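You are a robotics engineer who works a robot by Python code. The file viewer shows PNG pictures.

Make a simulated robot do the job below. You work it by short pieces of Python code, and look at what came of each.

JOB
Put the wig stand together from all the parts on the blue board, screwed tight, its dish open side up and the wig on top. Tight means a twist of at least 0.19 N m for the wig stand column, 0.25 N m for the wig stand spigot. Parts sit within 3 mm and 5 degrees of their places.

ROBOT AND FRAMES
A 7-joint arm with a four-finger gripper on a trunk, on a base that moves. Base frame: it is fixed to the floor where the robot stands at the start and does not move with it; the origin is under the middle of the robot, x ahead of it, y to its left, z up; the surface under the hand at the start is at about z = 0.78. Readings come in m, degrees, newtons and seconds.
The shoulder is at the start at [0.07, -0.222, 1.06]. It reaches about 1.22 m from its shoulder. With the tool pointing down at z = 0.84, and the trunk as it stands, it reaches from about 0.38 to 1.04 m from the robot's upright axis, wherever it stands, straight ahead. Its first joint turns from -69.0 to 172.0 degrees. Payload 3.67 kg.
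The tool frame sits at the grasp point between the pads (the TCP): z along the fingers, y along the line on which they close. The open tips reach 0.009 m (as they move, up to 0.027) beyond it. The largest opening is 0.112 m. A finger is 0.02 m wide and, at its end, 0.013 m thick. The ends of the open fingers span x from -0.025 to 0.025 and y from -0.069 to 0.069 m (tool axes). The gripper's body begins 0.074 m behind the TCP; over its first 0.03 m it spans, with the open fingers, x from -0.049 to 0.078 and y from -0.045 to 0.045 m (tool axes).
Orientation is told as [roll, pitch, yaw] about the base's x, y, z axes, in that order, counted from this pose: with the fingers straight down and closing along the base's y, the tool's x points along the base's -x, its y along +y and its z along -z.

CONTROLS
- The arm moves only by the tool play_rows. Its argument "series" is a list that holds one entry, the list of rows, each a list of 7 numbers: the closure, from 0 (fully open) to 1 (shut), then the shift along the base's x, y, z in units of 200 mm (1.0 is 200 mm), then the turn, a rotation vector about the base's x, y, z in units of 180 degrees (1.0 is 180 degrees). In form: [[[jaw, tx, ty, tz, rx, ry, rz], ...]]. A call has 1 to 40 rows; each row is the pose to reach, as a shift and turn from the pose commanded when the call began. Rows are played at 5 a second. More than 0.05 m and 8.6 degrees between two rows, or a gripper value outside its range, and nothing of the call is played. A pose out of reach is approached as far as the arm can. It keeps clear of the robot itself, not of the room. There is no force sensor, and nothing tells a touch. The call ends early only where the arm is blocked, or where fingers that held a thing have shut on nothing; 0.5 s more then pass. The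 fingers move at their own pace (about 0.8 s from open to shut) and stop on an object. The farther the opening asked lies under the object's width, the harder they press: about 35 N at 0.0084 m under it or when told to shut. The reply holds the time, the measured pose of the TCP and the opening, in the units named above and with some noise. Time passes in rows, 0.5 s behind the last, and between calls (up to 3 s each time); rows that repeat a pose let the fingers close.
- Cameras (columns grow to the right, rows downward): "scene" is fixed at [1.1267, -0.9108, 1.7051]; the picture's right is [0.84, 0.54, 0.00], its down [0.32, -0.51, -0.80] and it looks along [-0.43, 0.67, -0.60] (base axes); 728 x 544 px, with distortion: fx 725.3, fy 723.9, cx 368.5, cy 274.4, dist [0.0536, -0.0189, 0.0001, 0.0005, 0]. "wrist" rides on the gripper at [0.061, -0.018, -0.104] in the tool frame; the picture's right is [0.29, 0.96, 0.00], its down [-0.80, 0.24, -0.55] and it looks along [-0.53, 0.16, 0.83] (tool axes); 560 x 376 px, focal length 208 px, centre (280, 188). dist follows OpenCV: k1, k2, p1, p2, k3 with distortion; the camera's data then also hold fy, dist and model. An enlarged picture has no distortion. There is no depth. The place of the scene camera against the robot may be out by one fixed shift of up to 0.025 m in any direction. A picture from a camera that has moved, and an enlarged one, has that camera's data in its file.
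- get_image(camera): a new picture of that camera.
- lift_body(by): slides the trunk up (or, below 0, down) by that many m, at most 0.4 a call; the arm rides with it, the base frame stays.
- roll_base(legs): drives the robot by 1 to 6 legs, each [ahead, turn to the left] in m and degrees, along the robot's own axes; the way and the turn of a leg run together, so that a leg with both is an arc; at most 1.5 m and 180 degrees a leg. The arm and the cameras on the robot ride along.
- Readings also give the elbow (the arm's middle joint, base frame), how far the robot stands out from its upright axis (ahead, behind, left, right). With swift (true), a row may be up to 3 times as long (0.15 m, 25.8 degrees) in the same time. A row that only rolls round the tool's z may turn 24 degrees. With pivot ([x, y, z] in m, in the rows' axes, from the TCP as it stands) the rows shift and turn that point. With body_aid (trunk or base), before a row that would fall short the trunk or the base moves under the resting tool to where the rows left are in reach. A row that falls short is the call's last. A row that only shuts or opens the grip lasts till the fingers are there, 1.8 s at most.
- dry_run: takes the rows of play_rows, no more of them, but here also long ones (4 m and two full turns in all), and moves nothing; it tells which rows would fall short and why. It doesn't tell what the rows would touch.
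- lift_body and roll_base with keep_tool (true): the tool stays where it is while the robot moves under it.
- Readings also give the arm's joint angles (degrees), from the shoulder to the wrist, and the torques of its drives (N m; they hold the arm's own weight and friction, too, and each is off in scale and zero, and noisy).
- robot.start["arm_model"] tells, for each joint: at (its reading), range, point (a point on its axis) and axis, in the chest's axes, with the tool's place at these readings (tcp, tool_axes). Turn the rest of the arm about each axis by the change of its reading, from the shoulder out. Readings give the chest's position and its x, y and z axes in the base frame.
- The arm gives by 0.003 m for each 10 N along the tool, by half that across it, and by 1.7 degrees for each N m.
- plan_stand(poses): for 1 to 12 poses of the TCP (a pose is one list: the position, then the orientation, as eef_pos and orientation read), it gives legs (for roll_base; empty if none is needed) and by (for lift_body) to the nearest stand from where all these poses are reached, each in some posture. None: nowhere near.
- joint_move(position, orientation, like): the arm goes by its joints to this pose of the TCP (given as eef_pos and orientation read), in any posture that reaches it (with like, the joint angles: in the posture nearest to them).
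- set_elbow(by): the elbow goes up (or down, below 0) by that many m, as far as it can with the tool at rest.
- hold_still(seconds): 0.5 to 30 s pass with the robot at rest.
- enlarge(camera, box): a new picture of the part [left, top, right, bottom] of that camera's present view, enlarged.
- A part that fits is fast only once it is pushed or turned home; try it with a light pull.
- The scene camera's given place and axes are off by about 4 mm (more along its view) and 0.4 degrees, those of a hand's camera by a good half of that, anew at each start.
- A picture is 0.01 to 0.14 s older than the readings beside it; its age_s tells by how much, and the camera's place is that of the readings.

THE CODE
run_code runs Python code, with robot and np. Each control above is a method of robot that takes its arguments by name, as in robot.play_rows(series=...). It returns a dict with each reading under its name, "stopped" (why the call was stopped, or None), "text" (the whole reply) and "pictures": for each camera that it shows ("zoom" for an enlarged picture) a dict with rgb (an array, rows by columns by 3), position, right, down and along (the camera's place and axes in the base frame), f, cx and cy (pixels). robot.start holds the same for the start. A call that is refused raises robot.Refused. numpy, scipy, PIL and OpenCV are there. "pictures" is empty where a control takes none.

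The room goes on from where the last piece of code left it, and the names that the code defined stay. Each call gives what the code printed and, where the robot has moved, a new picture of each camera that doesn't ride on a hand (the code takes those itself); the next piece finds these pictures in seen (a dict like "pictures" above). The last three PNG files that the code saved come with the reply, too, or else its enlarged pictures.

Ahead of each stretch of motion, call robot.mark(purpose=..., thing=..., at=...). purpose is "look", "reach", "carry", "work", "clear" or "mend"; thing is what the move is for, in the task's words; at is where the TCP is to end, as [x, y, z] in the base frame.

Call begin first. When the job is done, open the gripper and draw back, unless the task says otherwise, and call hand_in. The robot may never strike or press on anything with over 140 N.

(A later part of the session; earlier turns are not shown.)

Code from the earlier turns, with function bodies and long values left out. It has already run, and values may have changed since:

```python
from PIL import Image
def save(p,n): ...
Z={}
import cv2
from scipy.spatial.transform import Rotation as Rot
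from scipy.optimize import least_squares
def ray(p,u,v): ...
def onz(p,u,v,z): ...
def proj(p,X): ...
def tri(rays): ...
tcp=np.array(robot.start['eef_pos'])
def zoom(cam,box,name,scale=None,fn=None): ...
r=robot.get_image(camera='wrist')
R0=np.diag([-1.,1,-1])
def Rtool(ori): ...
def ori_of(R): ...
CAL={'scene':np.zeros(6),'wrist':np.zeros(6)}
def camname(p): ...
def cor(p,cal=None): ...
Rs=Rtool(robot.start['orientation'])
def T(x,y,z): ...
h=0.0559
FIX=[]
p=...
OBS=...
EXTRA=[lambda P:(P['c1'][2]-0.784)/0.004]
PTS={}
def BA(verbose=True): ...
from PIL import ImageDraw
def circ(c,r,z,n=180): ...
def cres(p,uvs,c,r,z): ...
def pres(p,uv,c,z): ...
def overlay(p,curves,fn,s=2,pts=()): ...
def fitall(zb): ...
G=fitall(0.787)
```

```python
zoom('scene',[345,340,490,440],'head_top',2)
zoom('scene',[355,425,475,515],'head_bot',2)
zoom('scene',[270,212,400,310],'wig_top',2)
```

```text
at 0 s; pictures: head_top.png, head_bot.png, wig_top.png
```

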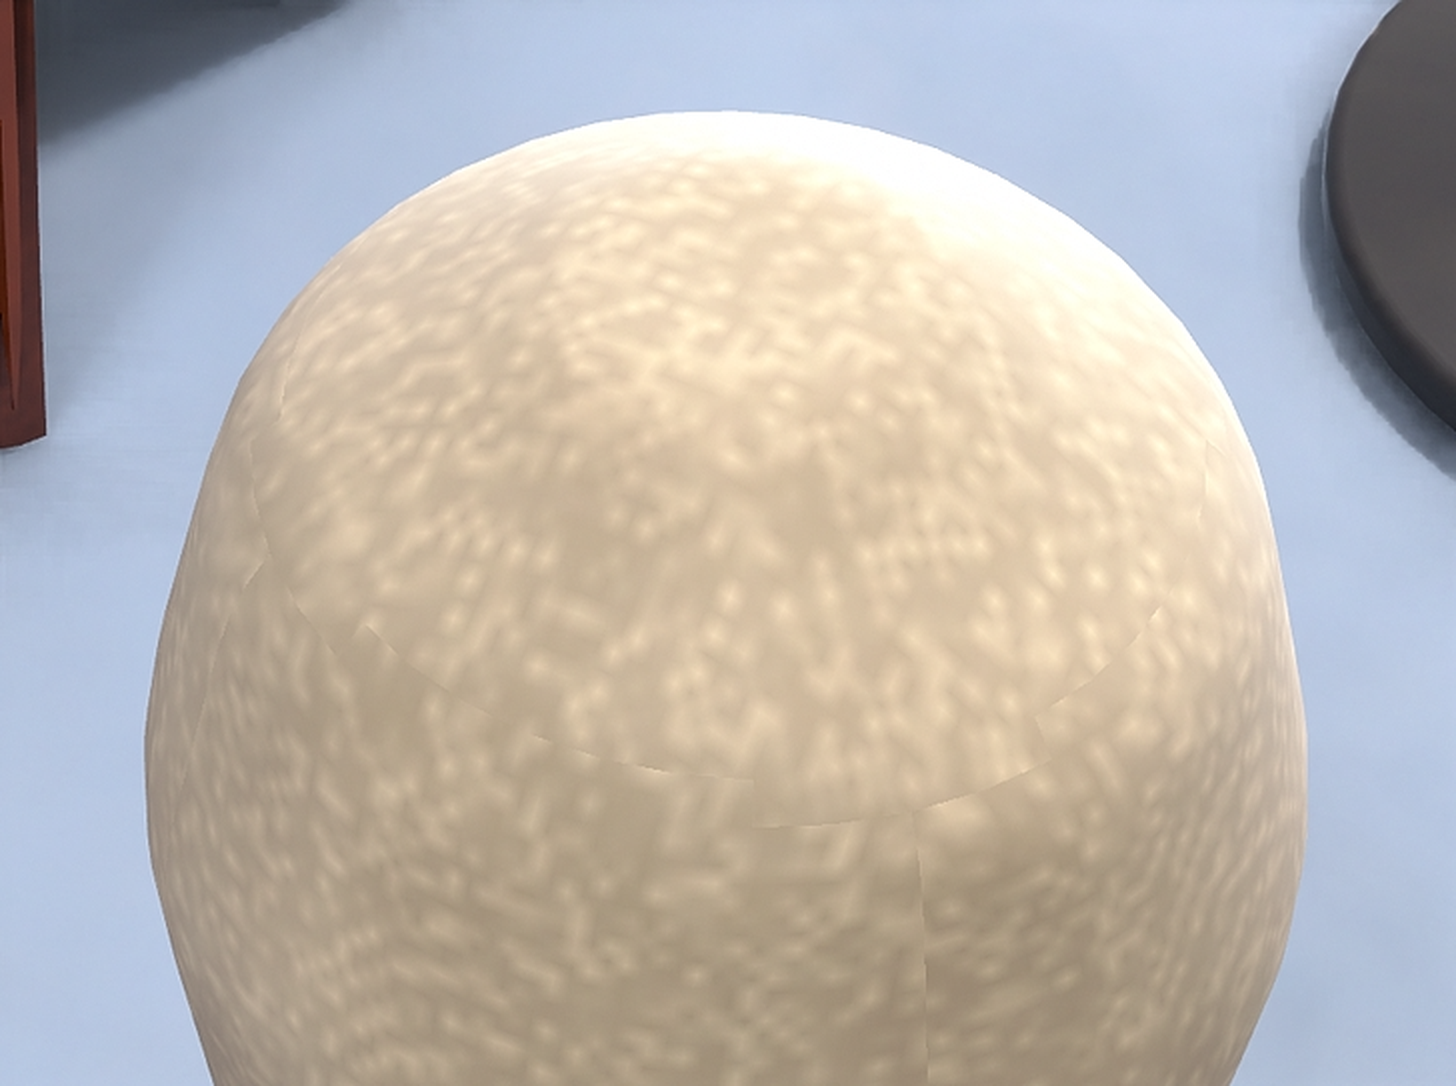

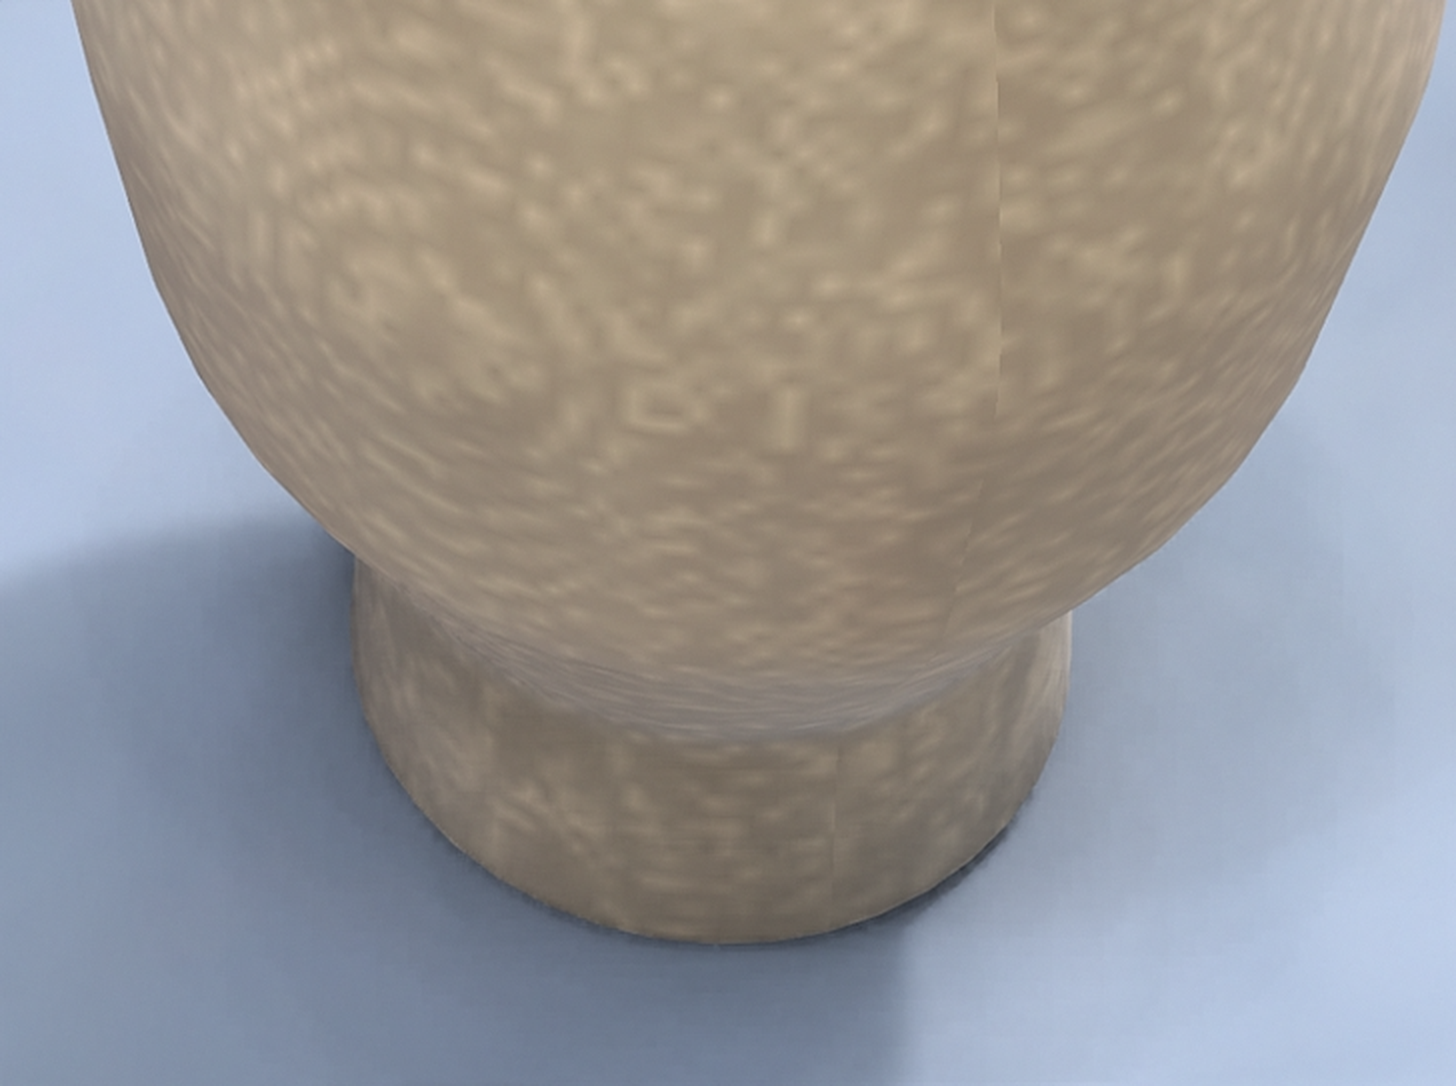

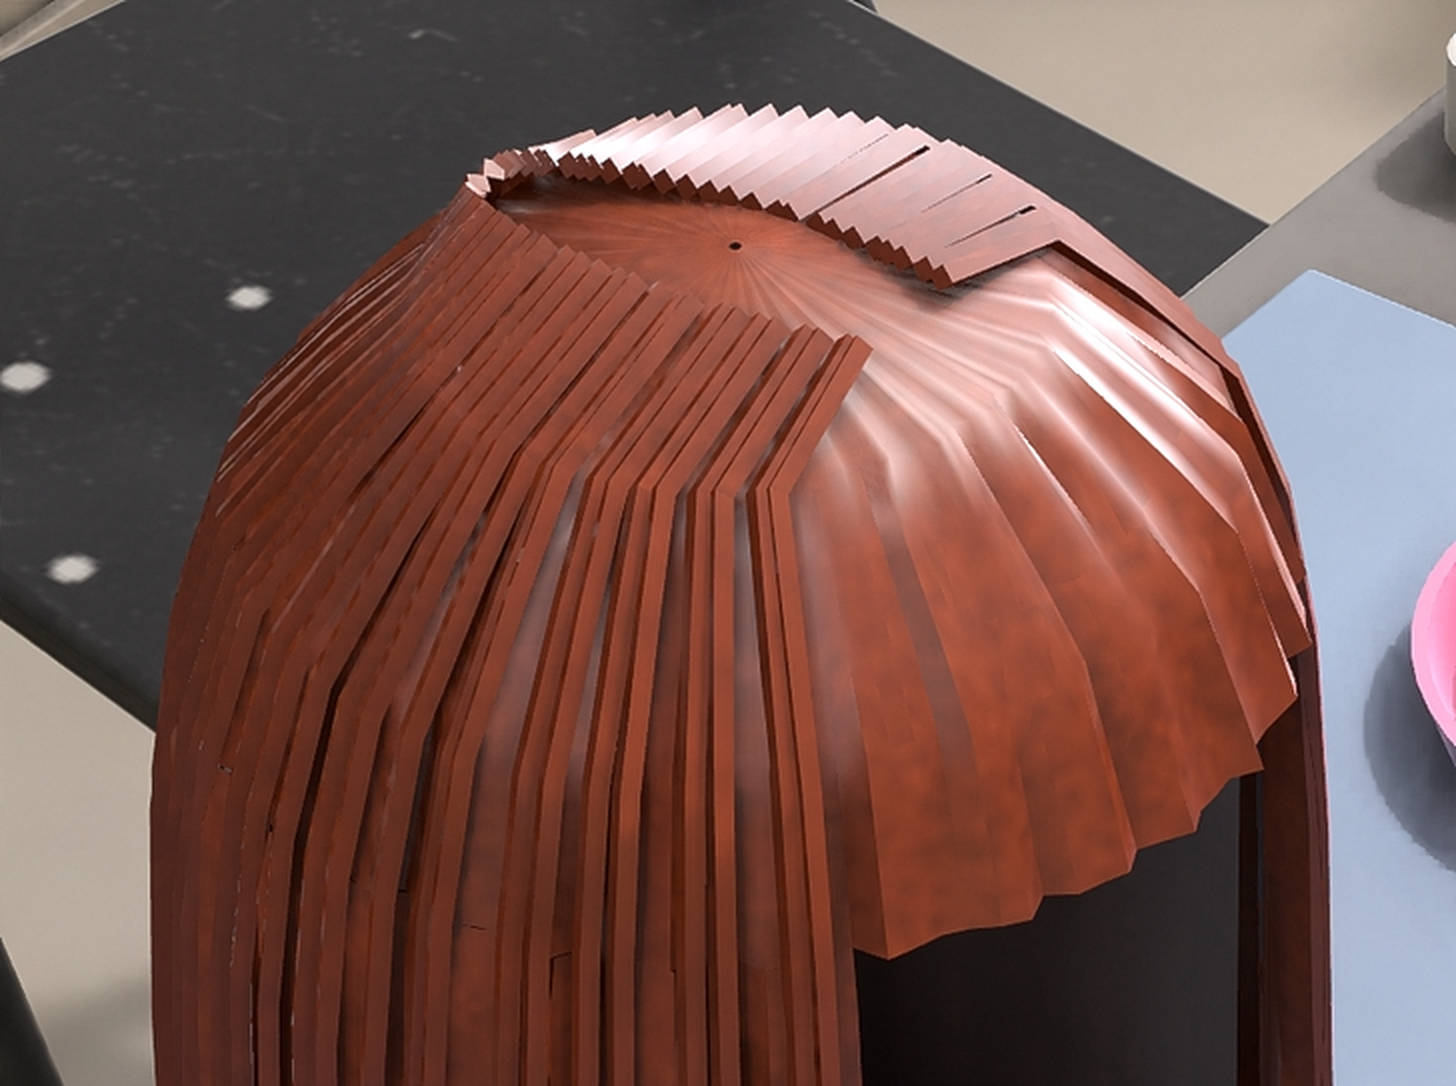

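```python
p=Z['head'];im=p['rgb'].astype(int)
m=((im[...,0]-im[...,2]>-4)&(im[...,1]>70)).astype(np.uint8)
m[:, 545:]=0; m[:,:170]=0; m[:150,525:]=0
n,lab,st,_=cv2.connectedComponentsWithStats(m); m=(lab==lab[250,350]).astype(np.uint8)
m=cv2.morphologyEx(m,cv2.MORPH_CLOSE,np.ones((5,5),np.uint8))
cnt=max(cv2.findContours(m,cv2.RETR_EXTERNAL,cv2.CHAIN_APPROX_NONE)[0],key=len)[:,0,:]
m=cv2.drawContours(np.zeros_like(m),[cnt],-1,1,-1)
HM=m
zb=0.787
q=cor(Z['head_bot'])
s=least_squares(lambda x:cres(Z['head_bot'],np.array([(354,680),(390,775),(470,860),(600,925),(720,944),(860,922),(960,868),(1030,790),(1065,700)])/2,x[:2],x[2],zb),[.82,-.29,.045]);print(s.x,s.fun)
hc=s.x[:2]
q=cor(p)
def maxr(c,z):
    P=np.array([onz(q,u+.5,v+.5,z)[:2] for u,v in cnt[::2]])-c
    side=P@np.array(q['right'][:2]); d=np.linalg.norm(P,axis=1)
    return d[side<0].min(),d[side>0].min()
prof=[]
for hz in np.arange(0,0.27,0.01):
    a,b=maxr(hc,zb+hz); prof.append((hz,(a+b)/2)); print(round(hz,3),round(a,4),round(b,4))
overlay(p,[circ(hc,r,zb+hz) for hz,r in prof],'o.png')
q=cor(Z['wig'])
s=least_squares(lambda x:cres(Z['wig'],[(392,512),(360,516),(325,512),(272,499),(228,470),(212,448),(201,405),(510,366)],x[:2],x[2],zb),[.55,-.1,.095]);print('wig',s.x,s.fun)
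wc=s.x[:2]
o,d=ray(cor(Z['wig_top']),735/2,245/2); t=(wc-o[:2])@d[:2]/(d[:2]@d[:2]); print('top',o+t*d)
zoom('scene',[310,270,410,385],'wig_open',2)
```

```text
[ 0.8223 -0.288   0.0454] [-0.0001  0.0002  0.     -0.0001  0.      0.0001 -0.     -0.0001  0.0001]
0.0 0.0444 0.045
0.01 0.0445 0.0452
0.02 0.0448 0.0454
0.03 0.0462 0.0469
0.04 0.0488 0.0495
0.05 0.0525 0.0532
0.06 0.0569 0.0574
0.07 0.0619 0.0622
0.08 0.0669 0.0673
0.09 0.0709 0.0716
0.1 0.0731 0.074
0.11 0.0751 0.0759
0.12 0.0771 0.0778
0.13 0.0789 0.0798
0.14 0.0804 0.0812
0.15 0.0805 0.0815
0.16 0.0794 0.0805
0.17 0.0775 0.0785
0.18 0.0756 0.0765
0.19 0.0735 0.0744
0.2 0.0707 0.0717
0.21 0.065 0.0656
0.22 0.0551 0.0551
0.23 0.0445 0.0442
0.24 0.034 0.0334
0.25 0.0232 0.0226
0.26 0.0124 0.0118
wig [ 0.5547 -0.0958  0.0989] [-0.      0.0009 -0.0008  0.0001  0.     -0.0004  0.0004 -0.0001]
top [ 0.5557 -0.0951  1.0325]
at 0 s; pictures: o.png, wig_open.png
```

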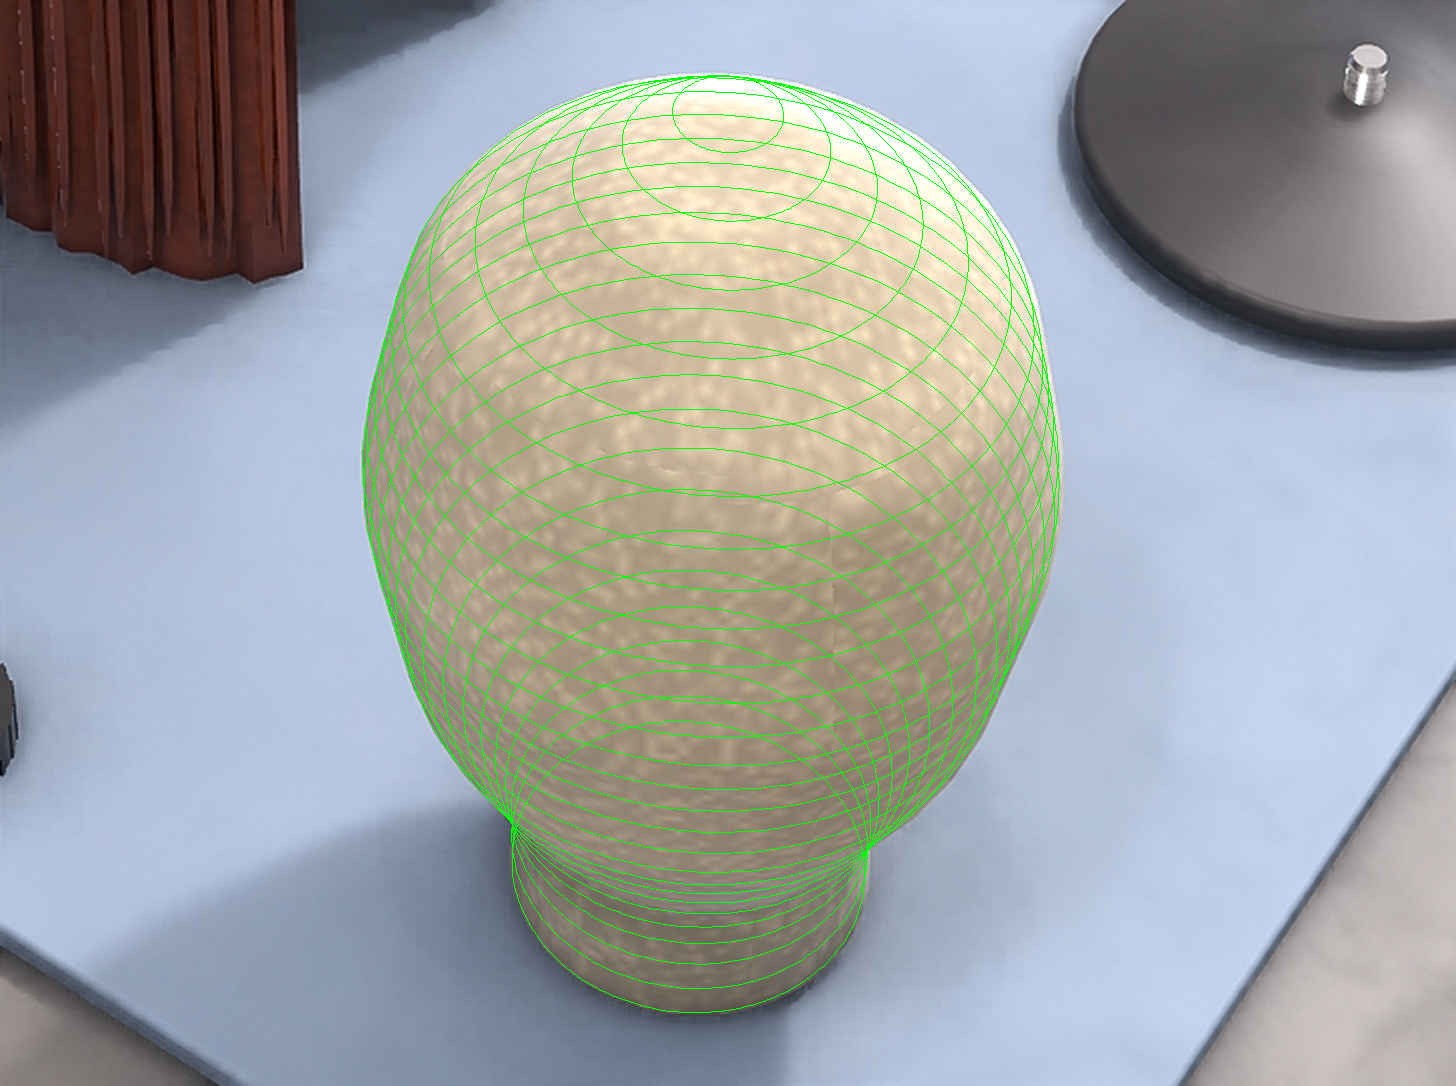

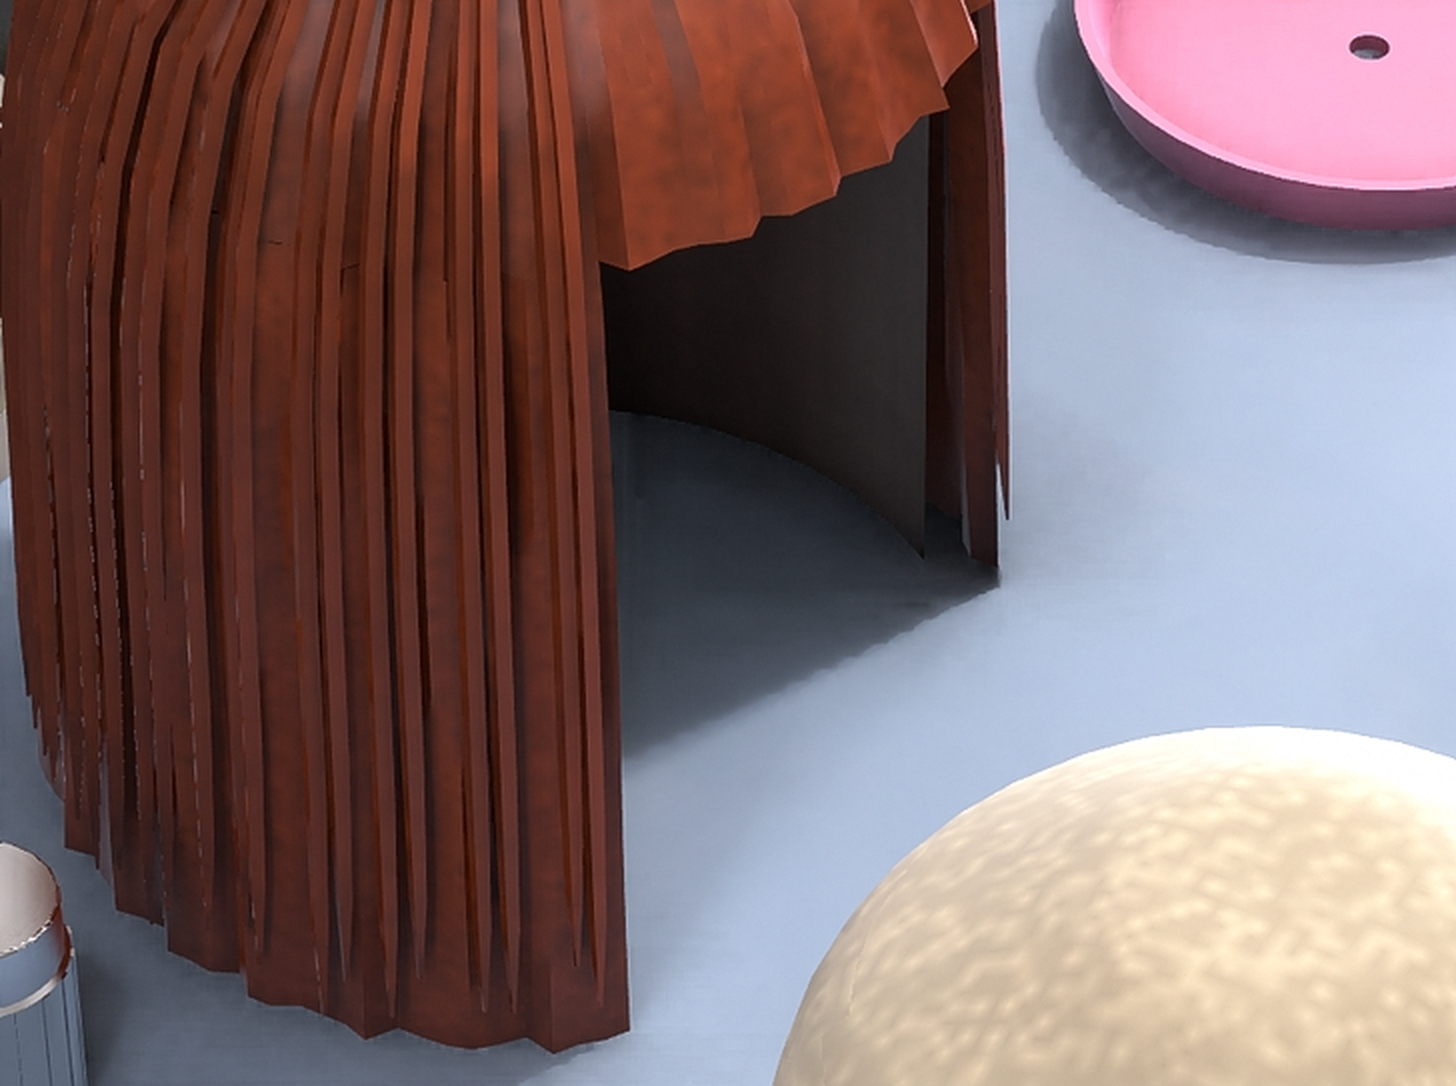

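```python
p=Z['head_bot']
im=p['rgb'].astype(float)
sub=im[260:490,150:570]; sub=np.clip((sub-sub.mean((0,1)))*3+128,0,255).astype(np.uint8)
Image.fromarray(sub).resize((1260,690),Image.LANCZOS).save('e.png')
q=cor(p)
for uv in [(720,742),(720,675),(560,705),(880,720),(470,640),(980,665),(560,650),(900,660)]:
    print(uv,[round(np.linalg.norm(onz(q,uv[0]/2,uv[1]/2,zb+hz)[:2]-hc),4) for hz in (.02,.03,.04,.05,.06,.07,.08)])
# seam is a meridian: intersect rays with its plane
B=onz(q,832/2,929/2,zb); e=np.r_[B[:2]-hc,0]; e/=np.linalg.norm(e); print(e)
q2=cor(Z['wig_open'])
P=np.array([onz(q2,u/2,v/2,zb)[:2] for u,v in [(612,410),(680,419),(740,437),(800,463),(860,499),(900,531),(923,556),(998,567),(629,1030)]])-wc
print(np.linalg.norm(P,axis=1),np.degrees(np.arctan2(P[:,1],P[:,0])))
def oncyl(q,u,v,c,r,far=False):
    o,d=ray(q,u,v); a=d[:2]@d[:2]; b=(o[:2]-c)@d[:2]; cc=(o[:2]-c)@(o[:2]-c)-r*r
    t=(-b+(1 if far else -1)*np.sqrt(max(b*b-a*cc,0)))/a; X=o+t*d
    return X,np.degrees(np.arctan2(X[1]-c[1],X[0]-c[0]))
for uv in [(600,262),(630,269),(700,245),(795,214),(860,175),(925,116)]: print(uv,oncyl(q2,uv[0]/2,uv[1]/2,wc,.097))
overlay(p,[circ(hc,r,zb+hz) for hz,r in [(0,.0454),(.03,.041),(.065,.058)]],'o.png')
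zoom('wrist',[0,0,150,230],'w0wig')
```

```text
(720, 742) [np.float64(0.0307), np.float64(0.0382), np.float64(0.0456), np.float64(0.0531), np.float64(0.0606), np.float64(0.068), np.float64(0.0755)]
(720, 675) [np.float64(0.0208), np.float64(0.0284), np.float64(0.0359), np.float64(0.0435), np.float64(0.0511), np.float64(0.0587), np.float64(0.0662)]
(560, 705) [np.float64(0.0322), np.float64(0.0386), np.float64(0.0454), np.float64(0.0524), np.float64(0.0594), np.float64(0.0666), np.float64(0.0739)]
(880, 720) [np.float64(0.0335), np.float64(0.0395), np.float64(0.0459), np.float64(0.0525), np.float64(0.0594), np.float64(0.0665), np.float64(0.0736)]
(470, 640) [np.float64(0.0345), np.float64(0.0389), np.float64(0.0441), np.float64(0.0499), np.float64(0.0562), np.float64(0.0628), np.float64(0.0695)]
(980, 665) [np.float64(0.0375), np.float64(0.0411), np.float64(0.0457), np.float64(0.051), np.float64(0.0569), np.float64(0.0631), np.float64(0.0696)]
(560, 650) [np.float64(0.0261), np.float64(0.0319), np.float64(0.0383), np.float64(0.0451), np.float64(0.0522), np.float64(0.0593), np.float64(0.0666)]
(900, 660) [np.float64(0.029), np.float64(0.0337), np.float64(0.0394), np.float64(0.0456), np.float64(0.0522), np.float64(0.0591), np.float64(0.0661)]
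[ 0.7558 -0.6548  0.    ]
[0.0863 0.087  0.0867 0.0866 0.0869 0.0875 0.0878 0.1003 0.0975] [112.6584 103.037   93.8974  83.9669  72.8635  64.413   58.5404  52.9339 -44.9548]
(600, 262) (array([ 0.6224, -0.1653,  0.9723]), np.float64(-45.744117775826005))
(630, 269) (array([ 0.626 , -0.1616,  0.9697]), np.float64(-42.66184881800412))
(700, 245) (array([ 0.634 , -0.1517,  0.9717]), np.float64(-35.16171266753386))
(795, 214) (array([ 0.6432, -0.1356,  0.9715]), np.float64(-24.200421475255485))
(860, 175) (array([ 0.6481, -0.1221,  0.9732]), np.float64(-15.73567824397327))
(925, 116) (array([ 0.6512, -0.1056,  0.9766]), np.float64(-5.794125584668484))
at 0 s; pictures: e.png, o.png, w0wig.png
```

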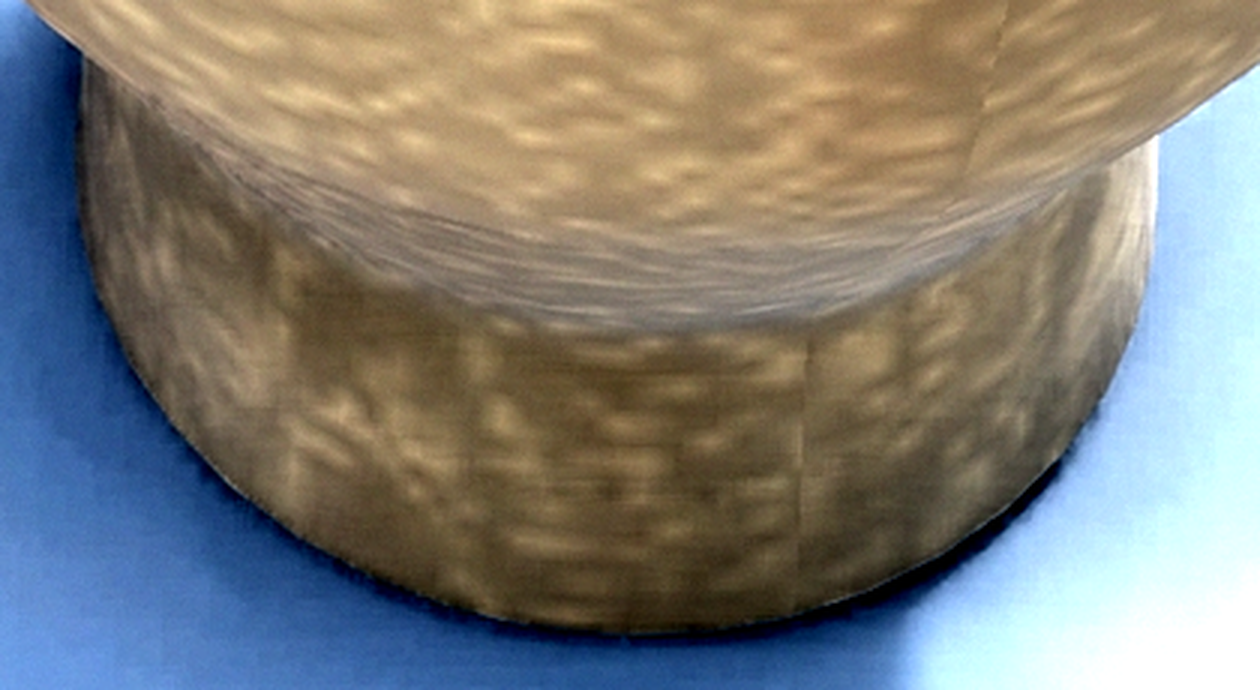

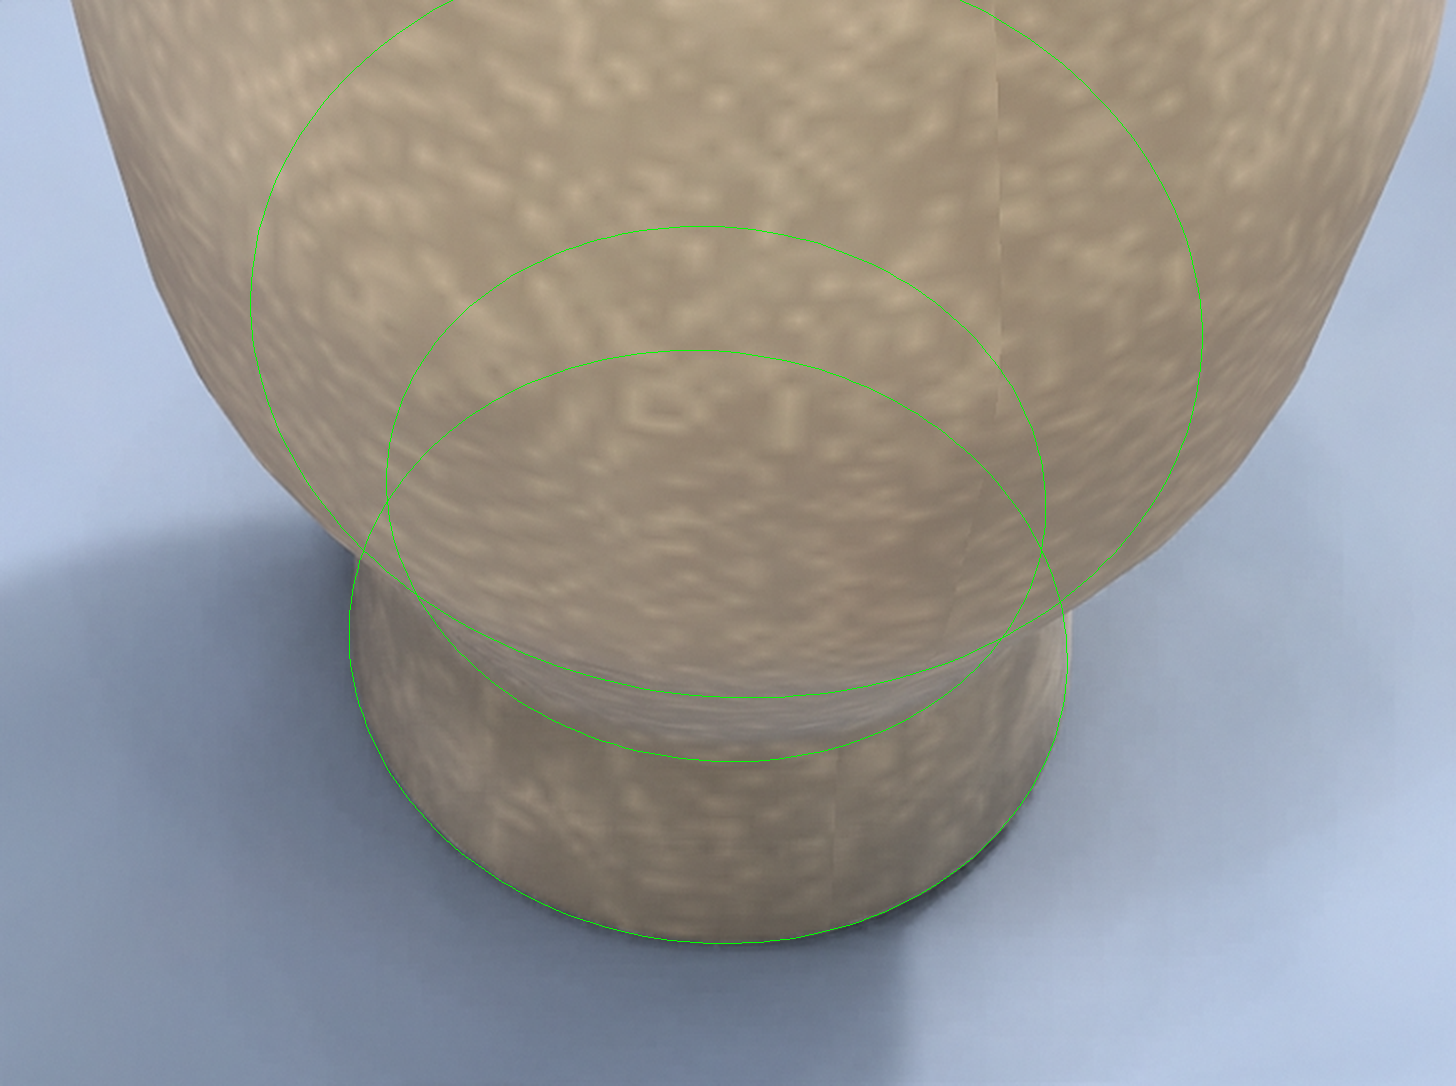

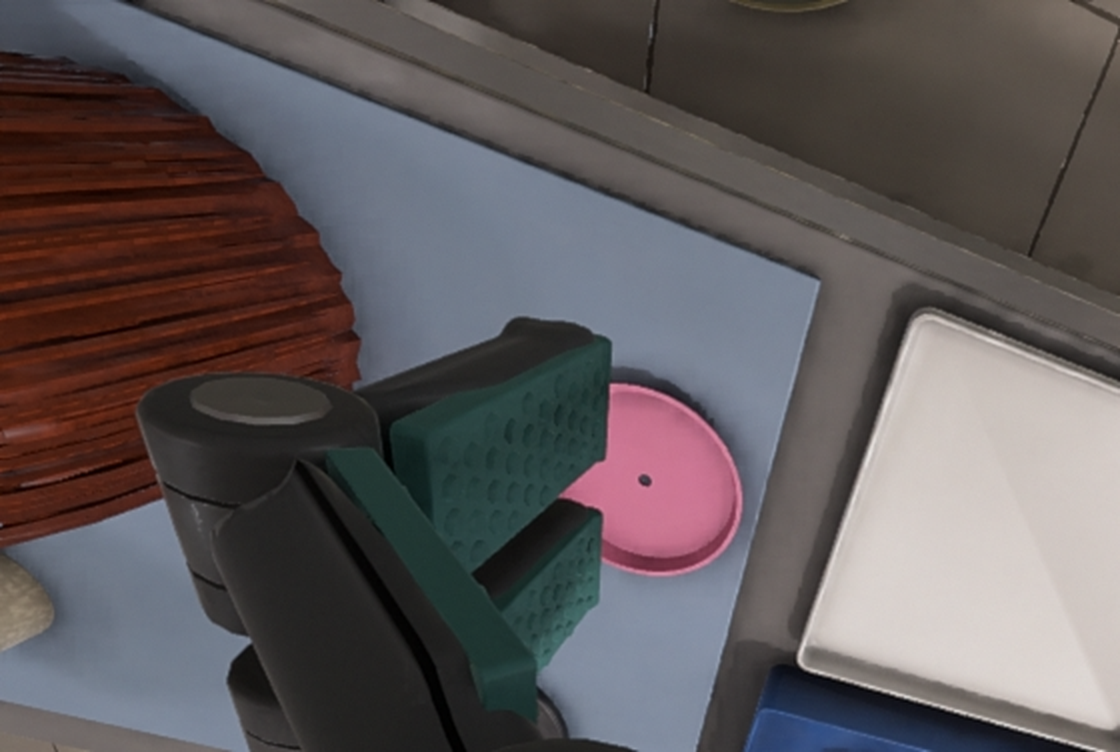

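```python
p=Z['wig'];im=p['rgb'].astype(int)
m=((im[...,0]>1.25*im[...,1])&(im[...,0]>1.25*im[...,2])).astype(np.uint8); m[:,520:]=0; m[:,:180]=0
n,lab,st,_=cv2.connectedComponentsWithStats(m); m=(lab==lab[300,300]).astype(np.uint8)
hull=cv2.convexHull(cv2.findNonZero(m)); m=cv2.drawContours(np.zeros_like(m),[hull],-1,1,-1)
cnt=max(cv2.findContours(m,cv2.RETR_EXTERNAL,cv2.CHAIN_APPROX_NONE)[0],key=len)[:,0,:]; q=cor(p)
for hz in np.arange(0,0.26,0.02): print(round(hz,2),np.round(maxr(wc,zb+hz),4))
def ontool(p,u,v,axis,val,tcp,R):
    o,d=ray(cor(p),u,v); o=R.T@(o-tcp); d=R.T@d; return o+d*(val-o[axis])/d[axis]
for n,uv,ax,val in [('knuckle near',(313,317),0,-.026),('knuckle far',(578,139),0,-.026),('base joint',(398,118),0,-.026),('knuckle outer',(295,325),0,-.026),('pad top',(556,163),0,-.025),('padtip',(544,331),0,-.025)]:
    print(n,ontool(Z['grip1'],*uv,ax,val,tcp,Rs))
for val in (-.04,-.045):
  for n,uv in [('screw',(252,248)),('screw',(331,267)),('screw',(252,146)),('screw',(334,164))]:
    print(n,ontool(Z['grip0'],*uv,1,val,tcp,Rs))
for uv in [(428,264),(460,243),(430,182),(464,162)]: print('box',ontool(Z['grip0'],*uv,0,-.049,tcp,Rs))
def boxlines(lo,hi,tcp,R):
    import itertools
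    C=[np.array(c) for c in itertools.product(*zip(lo,hi))]
    return [np.array([tcp+R@a,tcp+R@b]) for i,a in enumerate(C) for b in C[i+1:] if (a!=b).sum()==1]
overlay(Z['grip0'],boxlines((-.049,-.045,-.104),(.078,.045,-.074),tcp,Rs)+boxlines((-.025,-.069,-.04),(.025,-.056,.009),tcp,Rs),'o.png')
```

```text
0.0 [0.0966 0.0636]
0.02 [0.0987 0.0737]
0.04 [0.0985 0.0839]
0.06 [0.0981 0.0932]
0.08 [0.0976 0.0932]
0.1 [0.097 0.093]
0.12 [0.0957 0.0921]
0.14 [0.0946 0.0918]
0.16 [0.0927 0.0904]
0.18 [0.0881 0.088 ]
0.2 [0.0809 0.0831]
0.22 [0.0655 0.0654]
0.24 [0.0349 0.035 ]
knuckle near [-0.026  -0.0692 -0.0389]
knuckle far [-0.026   0.0678 -0.0399]
base joint [-0.026  -0.0292 -0.0766]
knuckle outer [-0.026  -0.0779 -0.0399]
pad top [-0.025   0.0579 -0.0365]
padtip [-0.025   0.0553  0.009 ]
screw [ 0.0195 -0.04   -0.0857]
screw [-0.0179 -0.04   -0.0851]
screw [ 0.0199 -0.04   -0.1273]
screw [-0.0182 -0.04   -0.1269]
screw [ 0.0165 -0.045  -0.0878]
screw [-0.0208 -0.045  -0.0872]
screw [ 0.0169 -0.045  -0.1293]
screw [-0.0211 -0.045  -0.1289]
box [-0.049  -0.0153 -0.0846]
box [-0.049   0.0117 -0.0849]
box [-0.049  -0.0163 -0.1184]
box [-0.049   0.012  -0.1182]
at 0 s; pictures: o.png
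```

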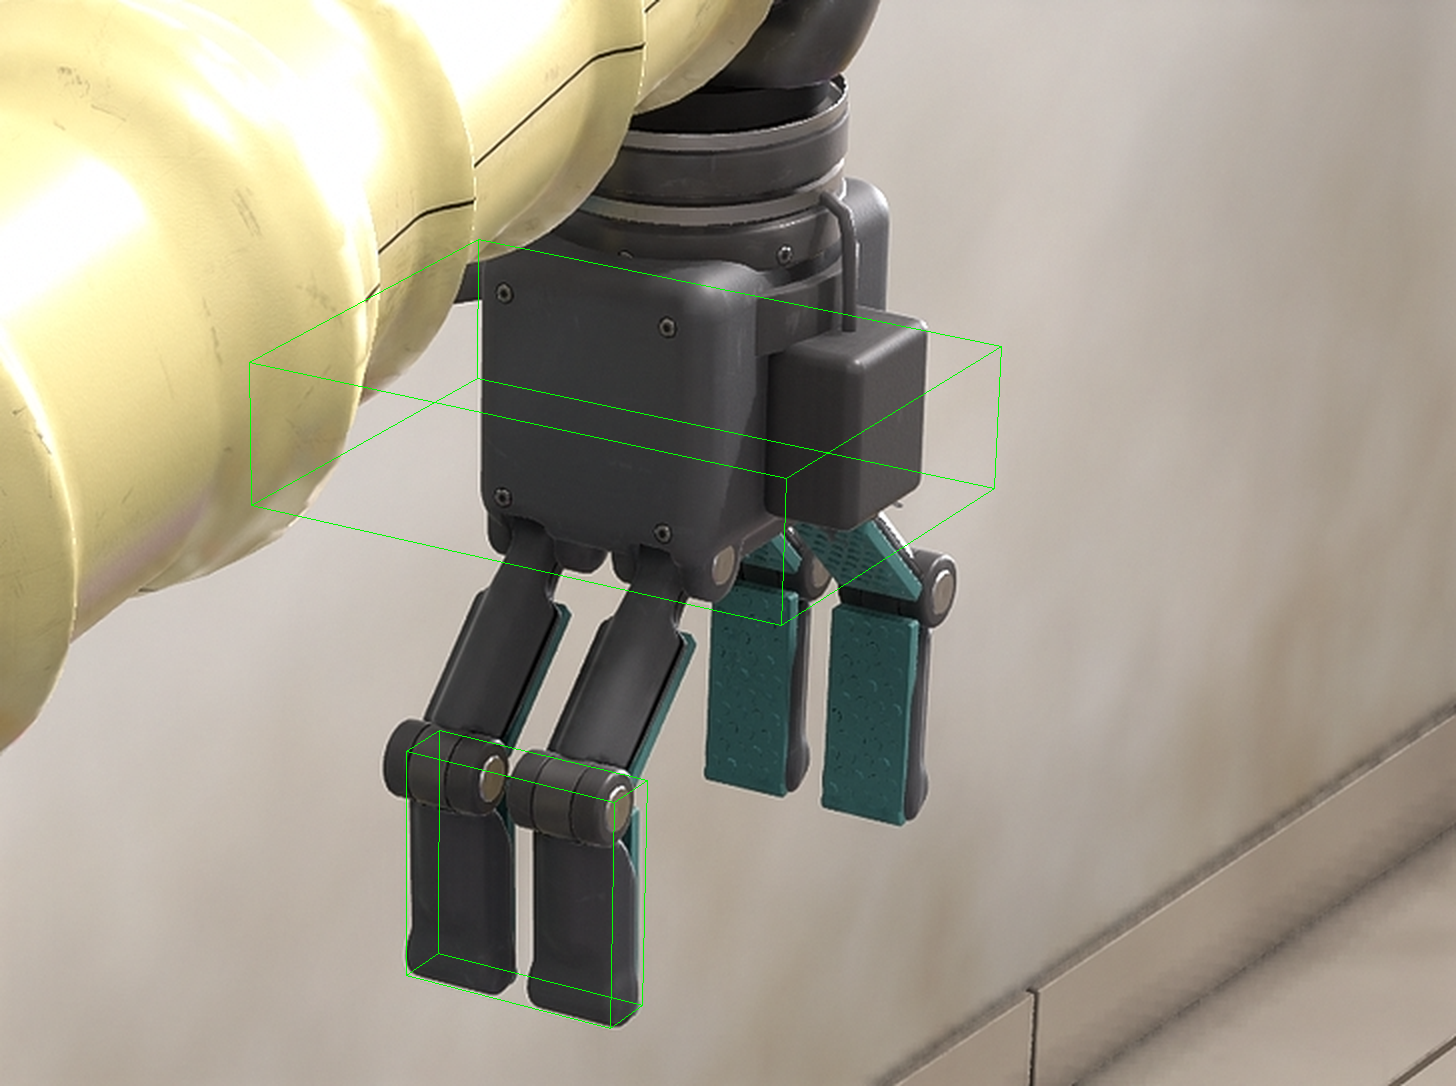

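```python
from scipy.interpolate import CubicSpline, PchipInterpolator
from scipy.spatial.transform import Slerp
CMD={'p':np.array([0.4406,0.3093,1.1143]),'R':Rtool([0,0,0]),'w':0.112}
LAST=dict(robot.start)
def jaw(w): return float(np.clip(1-w/0.112,0,1))
def tipz(w): return -0.0286+np.sqrt(0.0555**2-(w/2-0.0155)**2)
def path(wps,v=0.04,a=7.5,start=None,ramp=3):
    """wps: (pos,R,w); smooth path through them, eased at both ends"""
    st=start or (CMD['p'],CMD['R'],CMD['w'])
    W=[st]
    for p_,R_,w_ in wps: W.append((W[-1][0] if p_ is None else np.array(p_,float),W[-1][1] if R_ is None else R_,W[-1][2] if w_ is None else w_))
    P=np.array([w[0] for w in W]);RR=Rot.from_matrix(np.array([w[1] for w in W]));WW=np.array([w[2] for w in W])
    d=np.maximum(np.maximum(np.linalg.norm(np.diff(P,axis=0),axis=1)/v,np.degrees((RR[1:]*RR[:-1].inv()).magnitude())/a),1e-3)
    s=np.r_[0,np.cumsum(d)];ss=np.linspace(0,s[-1],600)
    f=PchipInterpolator(s,P);sl=Slerp(s,RR)
    Pf=f(ss);Rf=sl(ss)
    dd=np.maximum(np.maximum(np.linalg.norm(np.diff(Pf,axis=0),axis=1)/v,np.degrees((Rf[1:]*Rf[:-1].inv()).magnitude())/a),1e-9)
    L=np.r_[0,np.cumsum(dd)]
    n=1
    while True:
        k=np.arange(n); sp=np.minimum(1,np.minimum(k+1,n-k)/ramp)
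        if sp.sum()>=L[-1]: break
        n+=1
    u=np.clip(np.interp(np.cumsum(sp)/sp.sum()*L[-1],L,ss),0,s[-1])
    return [(f(x),sl(x).as_matrix(),float(np.interp(x,s,WW))) for x in u]
def rows_of(poses):
    return [[jaw(w)]+list(map(float,(p_-CMD['p'])/0.2))+list(map(float,Rot.from_matrix(R_@CMD['R'].T).as_rotvec()/np.pi)) for p_,R_,w in poses]
def show(r):
    print('stopped',r['stopped'],'| t',r.get('clock'),'pos',r.get('eef_pos'),'ori',r.get('orientation'),'open',r.get('opening'))
    print('  q',r.get('joint angles'),'tau',r.get('joint torques'),'elbow',r.get('elbow'),'chest',r.get('chest position'))
    print('  cmd',CMD['p'],ori_of(CMD['R']).round(1),round(CMD['w'],4),'err mm',((np.array(r['eef_pos'])-CMD['p'])*1e3).round(1))
LOG=[]
def play(poses,**kw):
    global LAST
    for i in range(0,len(poses),40):
        ch=poses[i:i+40]
        r=robot.play_rows(series=[rows_of(ch)],**kw); LAST=r
        CMD['p'],CMD['R'],CMD['w']=np.array(ch[-1][0]),ch[-1][1],ch[-1][2]
        LOG.append(({k:v for k,v in r.items() if k!='pictures'},dict(CMD)))
        show(r)
        if r['stopped']:
            print(r['text']); CMD['p'],CMD['R']=np.array(r['eef_pos']),Rtool(r['orientation']); raise RuntimeError('stopped')
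    return r
def dry(poses):
    if len(poses)>40: poses=[poses[int(round(i))] for i in np.linspace(0,len(poses)-1,40)]
    r=robot.dry_run(series=[rows_of(poses)]); print(r['text']); return r
def boxpts(lo,hi,s=0.008):
    g=[np.linspace(a,b,max(2,int((b-a)/s)+1)) for a,b in zip(lo,hi)]
    P=np.stack(np.meshgrid(*g),-1).reshape(-1,3)
    return P[(np.isclose(P,lo)|np.isclose(P,hi)).any(1)]
BODY=np.vstack([boxpts((-.028,-.045,-.135),(.028,.045,-.076)),boxpts((-.049,-.016,-.12),(-.028,.016,-.084)),boxpts((.03,-.045,-.135),(.078,.01,-.092))]+[circ((0,0),.04,z,24) for z in np.arange(-.14,-.2,-.015)]+[circ((0,0),np.sqrt(.05**2-d*d),-.222+d,24) for d in (-.04,-.02,0,.02,.04)])
def gpts(w):
    t=tipz(w);L=[BODY]
    for sg in (1,-1):
        F=np.vstack([boxpts((-.025,w/2,t-.045),(.025,w/2+.013,t),.006),boxpts((-.027,w/2+.004,t-.055),(.027,w/2+.0215,t-.041))]+[boxpts((-.025,y-.008,z-.001),(.025,y+.008,z+.001)) for y,z in np.linspace((w/2+.0125,t-.048),(.029,-.0766),5)])
        L.append(F*[1,sg,1])
    return np.vstack(L)
def lathe_d(P,c,z0,prof):
    pr=np.array(prof); rr=np.linalg.norm(P[:,:2]-c,axis=1); Q=np.stack([P[:,2]-z0,rr],1)
    A,B=pr[:-1],pr[1:]; t=np.clip(((Q[:,None]-A)*(B-A)).sum(-1)/((B-A)**2).sum(-1),0,1)
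    d=np.linalg.norm(Q[:,None]-(A+t[...,None]*(B-A)),axis=-1).min(1)
    ins=(Q[:,0]>pr[0,0])&(Q[:,0]<pr[-1,0])&(rr<np.interp(Q[:,0],pr[:,0],pr[:,1]))
    return np.where(ins,-d,d)
WIGP=[(0,.099),(.1,.097),(.16,.093),(.2,.084),(.225,.064),(.245,.035),(.252,0)]
HEADP=[(-1e-5,0),(0,.0454),(.04,.0454),(.085,.07),(.145,.0815),(.2,.071),(.225,.045),(.238,0)]
OBST={'wig':(wc,zb,WIGP),'head':(hc,zb,HEADP)}
def clear(poses,held=None):
    out={}
    for i,(p_,R_,w) in enumerate(poses):
        g=gpts(max(w,0.005))
        if held is not None: g=np.vstack([g,held])
        P=g@R_.T+p_
        for n,o in OBST.items(): out.setdefault(n,[]).append(lathe_d(P,*o).min())
        out.setdefault('board',[]).append(P[:,2].min()-zb)
    print(len(poses),'rows; clearance',{n:(round(min(v)*1e3,1),int(np.argmin(v))) for n,v in out.items()})
cc=G['col'][:2]
Rc=Rtool([0,0,-9])
P1=path([((.485,-.10,1.115),Rtool([0,0,-6]),.08),((.515,-.262,1.06),Rc,.065),((.527,-.272,.93),Rc,.06)],v=.045)
clear(P1); r=dry(P1); print(r.keys())
```

```text
19 rows; clearance {'wig': (np.float64(33.7), 18), 'head': (np.float64(176.6), 18), 'board': (np.float64(118.0), 18)}
every row is in reach
dict_keys(['stopped', 'text', 'every row is in reach', 'pictures'])
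at 0 s; pictures: scene
```

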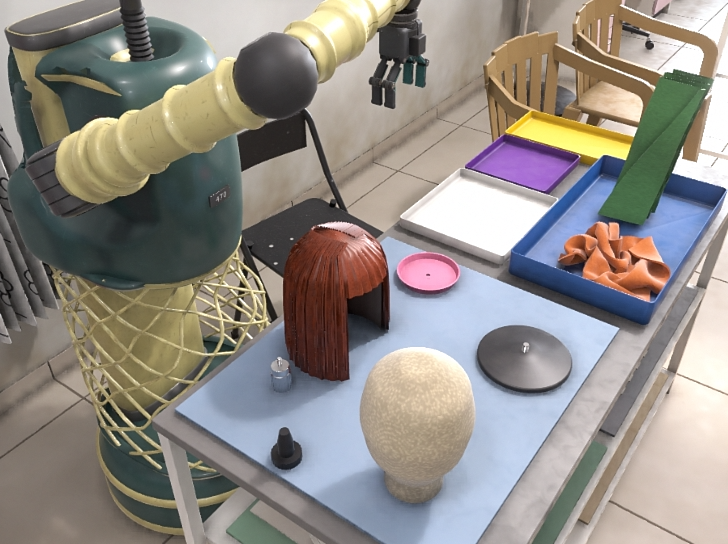

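```python
robot.mark(purpose='reach',thing='wig stand column',at=[0.532,-0.2405,0.823])
r=play(P1)
def snap(name,s=2):
    p=dict(robot.get_image(camera='wrist')['pictures']['wrist']); Z[name]=p
    Image.fromarray(p['rgb']).resize((560*s,376*s),Image.LANCZOS).save(name+'.png'); return p
def zoomat(cam,X,half,name,scale=None):
    p=robot.get_image(camera=cam)['pictures'][cam]; u,v=proj(cor(p),X)[0]; H,W=p['rgb'].shape[:2]
    hh=half*H/W; u=np.clip(u,half,W-half); v=np.clip(v,hh,H-hh)
    return zoom(cam,[u-half,v-hh,u+half,v+hh],name,scale)
POSE={}
def keep(n): POSE[n]=(np.array(LAST['eef_pos']),Rtool(LAST['orientation']),LAST['opening'])
keep('1')
snap('w1'); zoomat('wrist',[*cc,zb+.04],60,'w1col'); zoomat('scene',CMD['p']+[0,0,.03],90,'s1grip',2)
```

```text
stopped None | t 4.7 pos [0.5278, -0.2735, 0.9309] ori [0.2, 0.0, -9.2] open 0.0612
  q [103.9, 68.1, 87.2, 132.8, 100.7, 93.8, -105.9] tau [25.33, -9.3, 14.2, 2.36, 0.71, 0.08, 0.48] elbow [0.2911, -0.692, 1.1136] chest [-0.0003, -0.0002, 1.0592]
  cmd [ 0.527 -0.272  0.93 ] [ 0.  0. -9.] 0.06 err mm [ 0.8 -1.5  0.9]
at 5 s; pictures: scene, w1.png, w1col.png, s1grip.png
```

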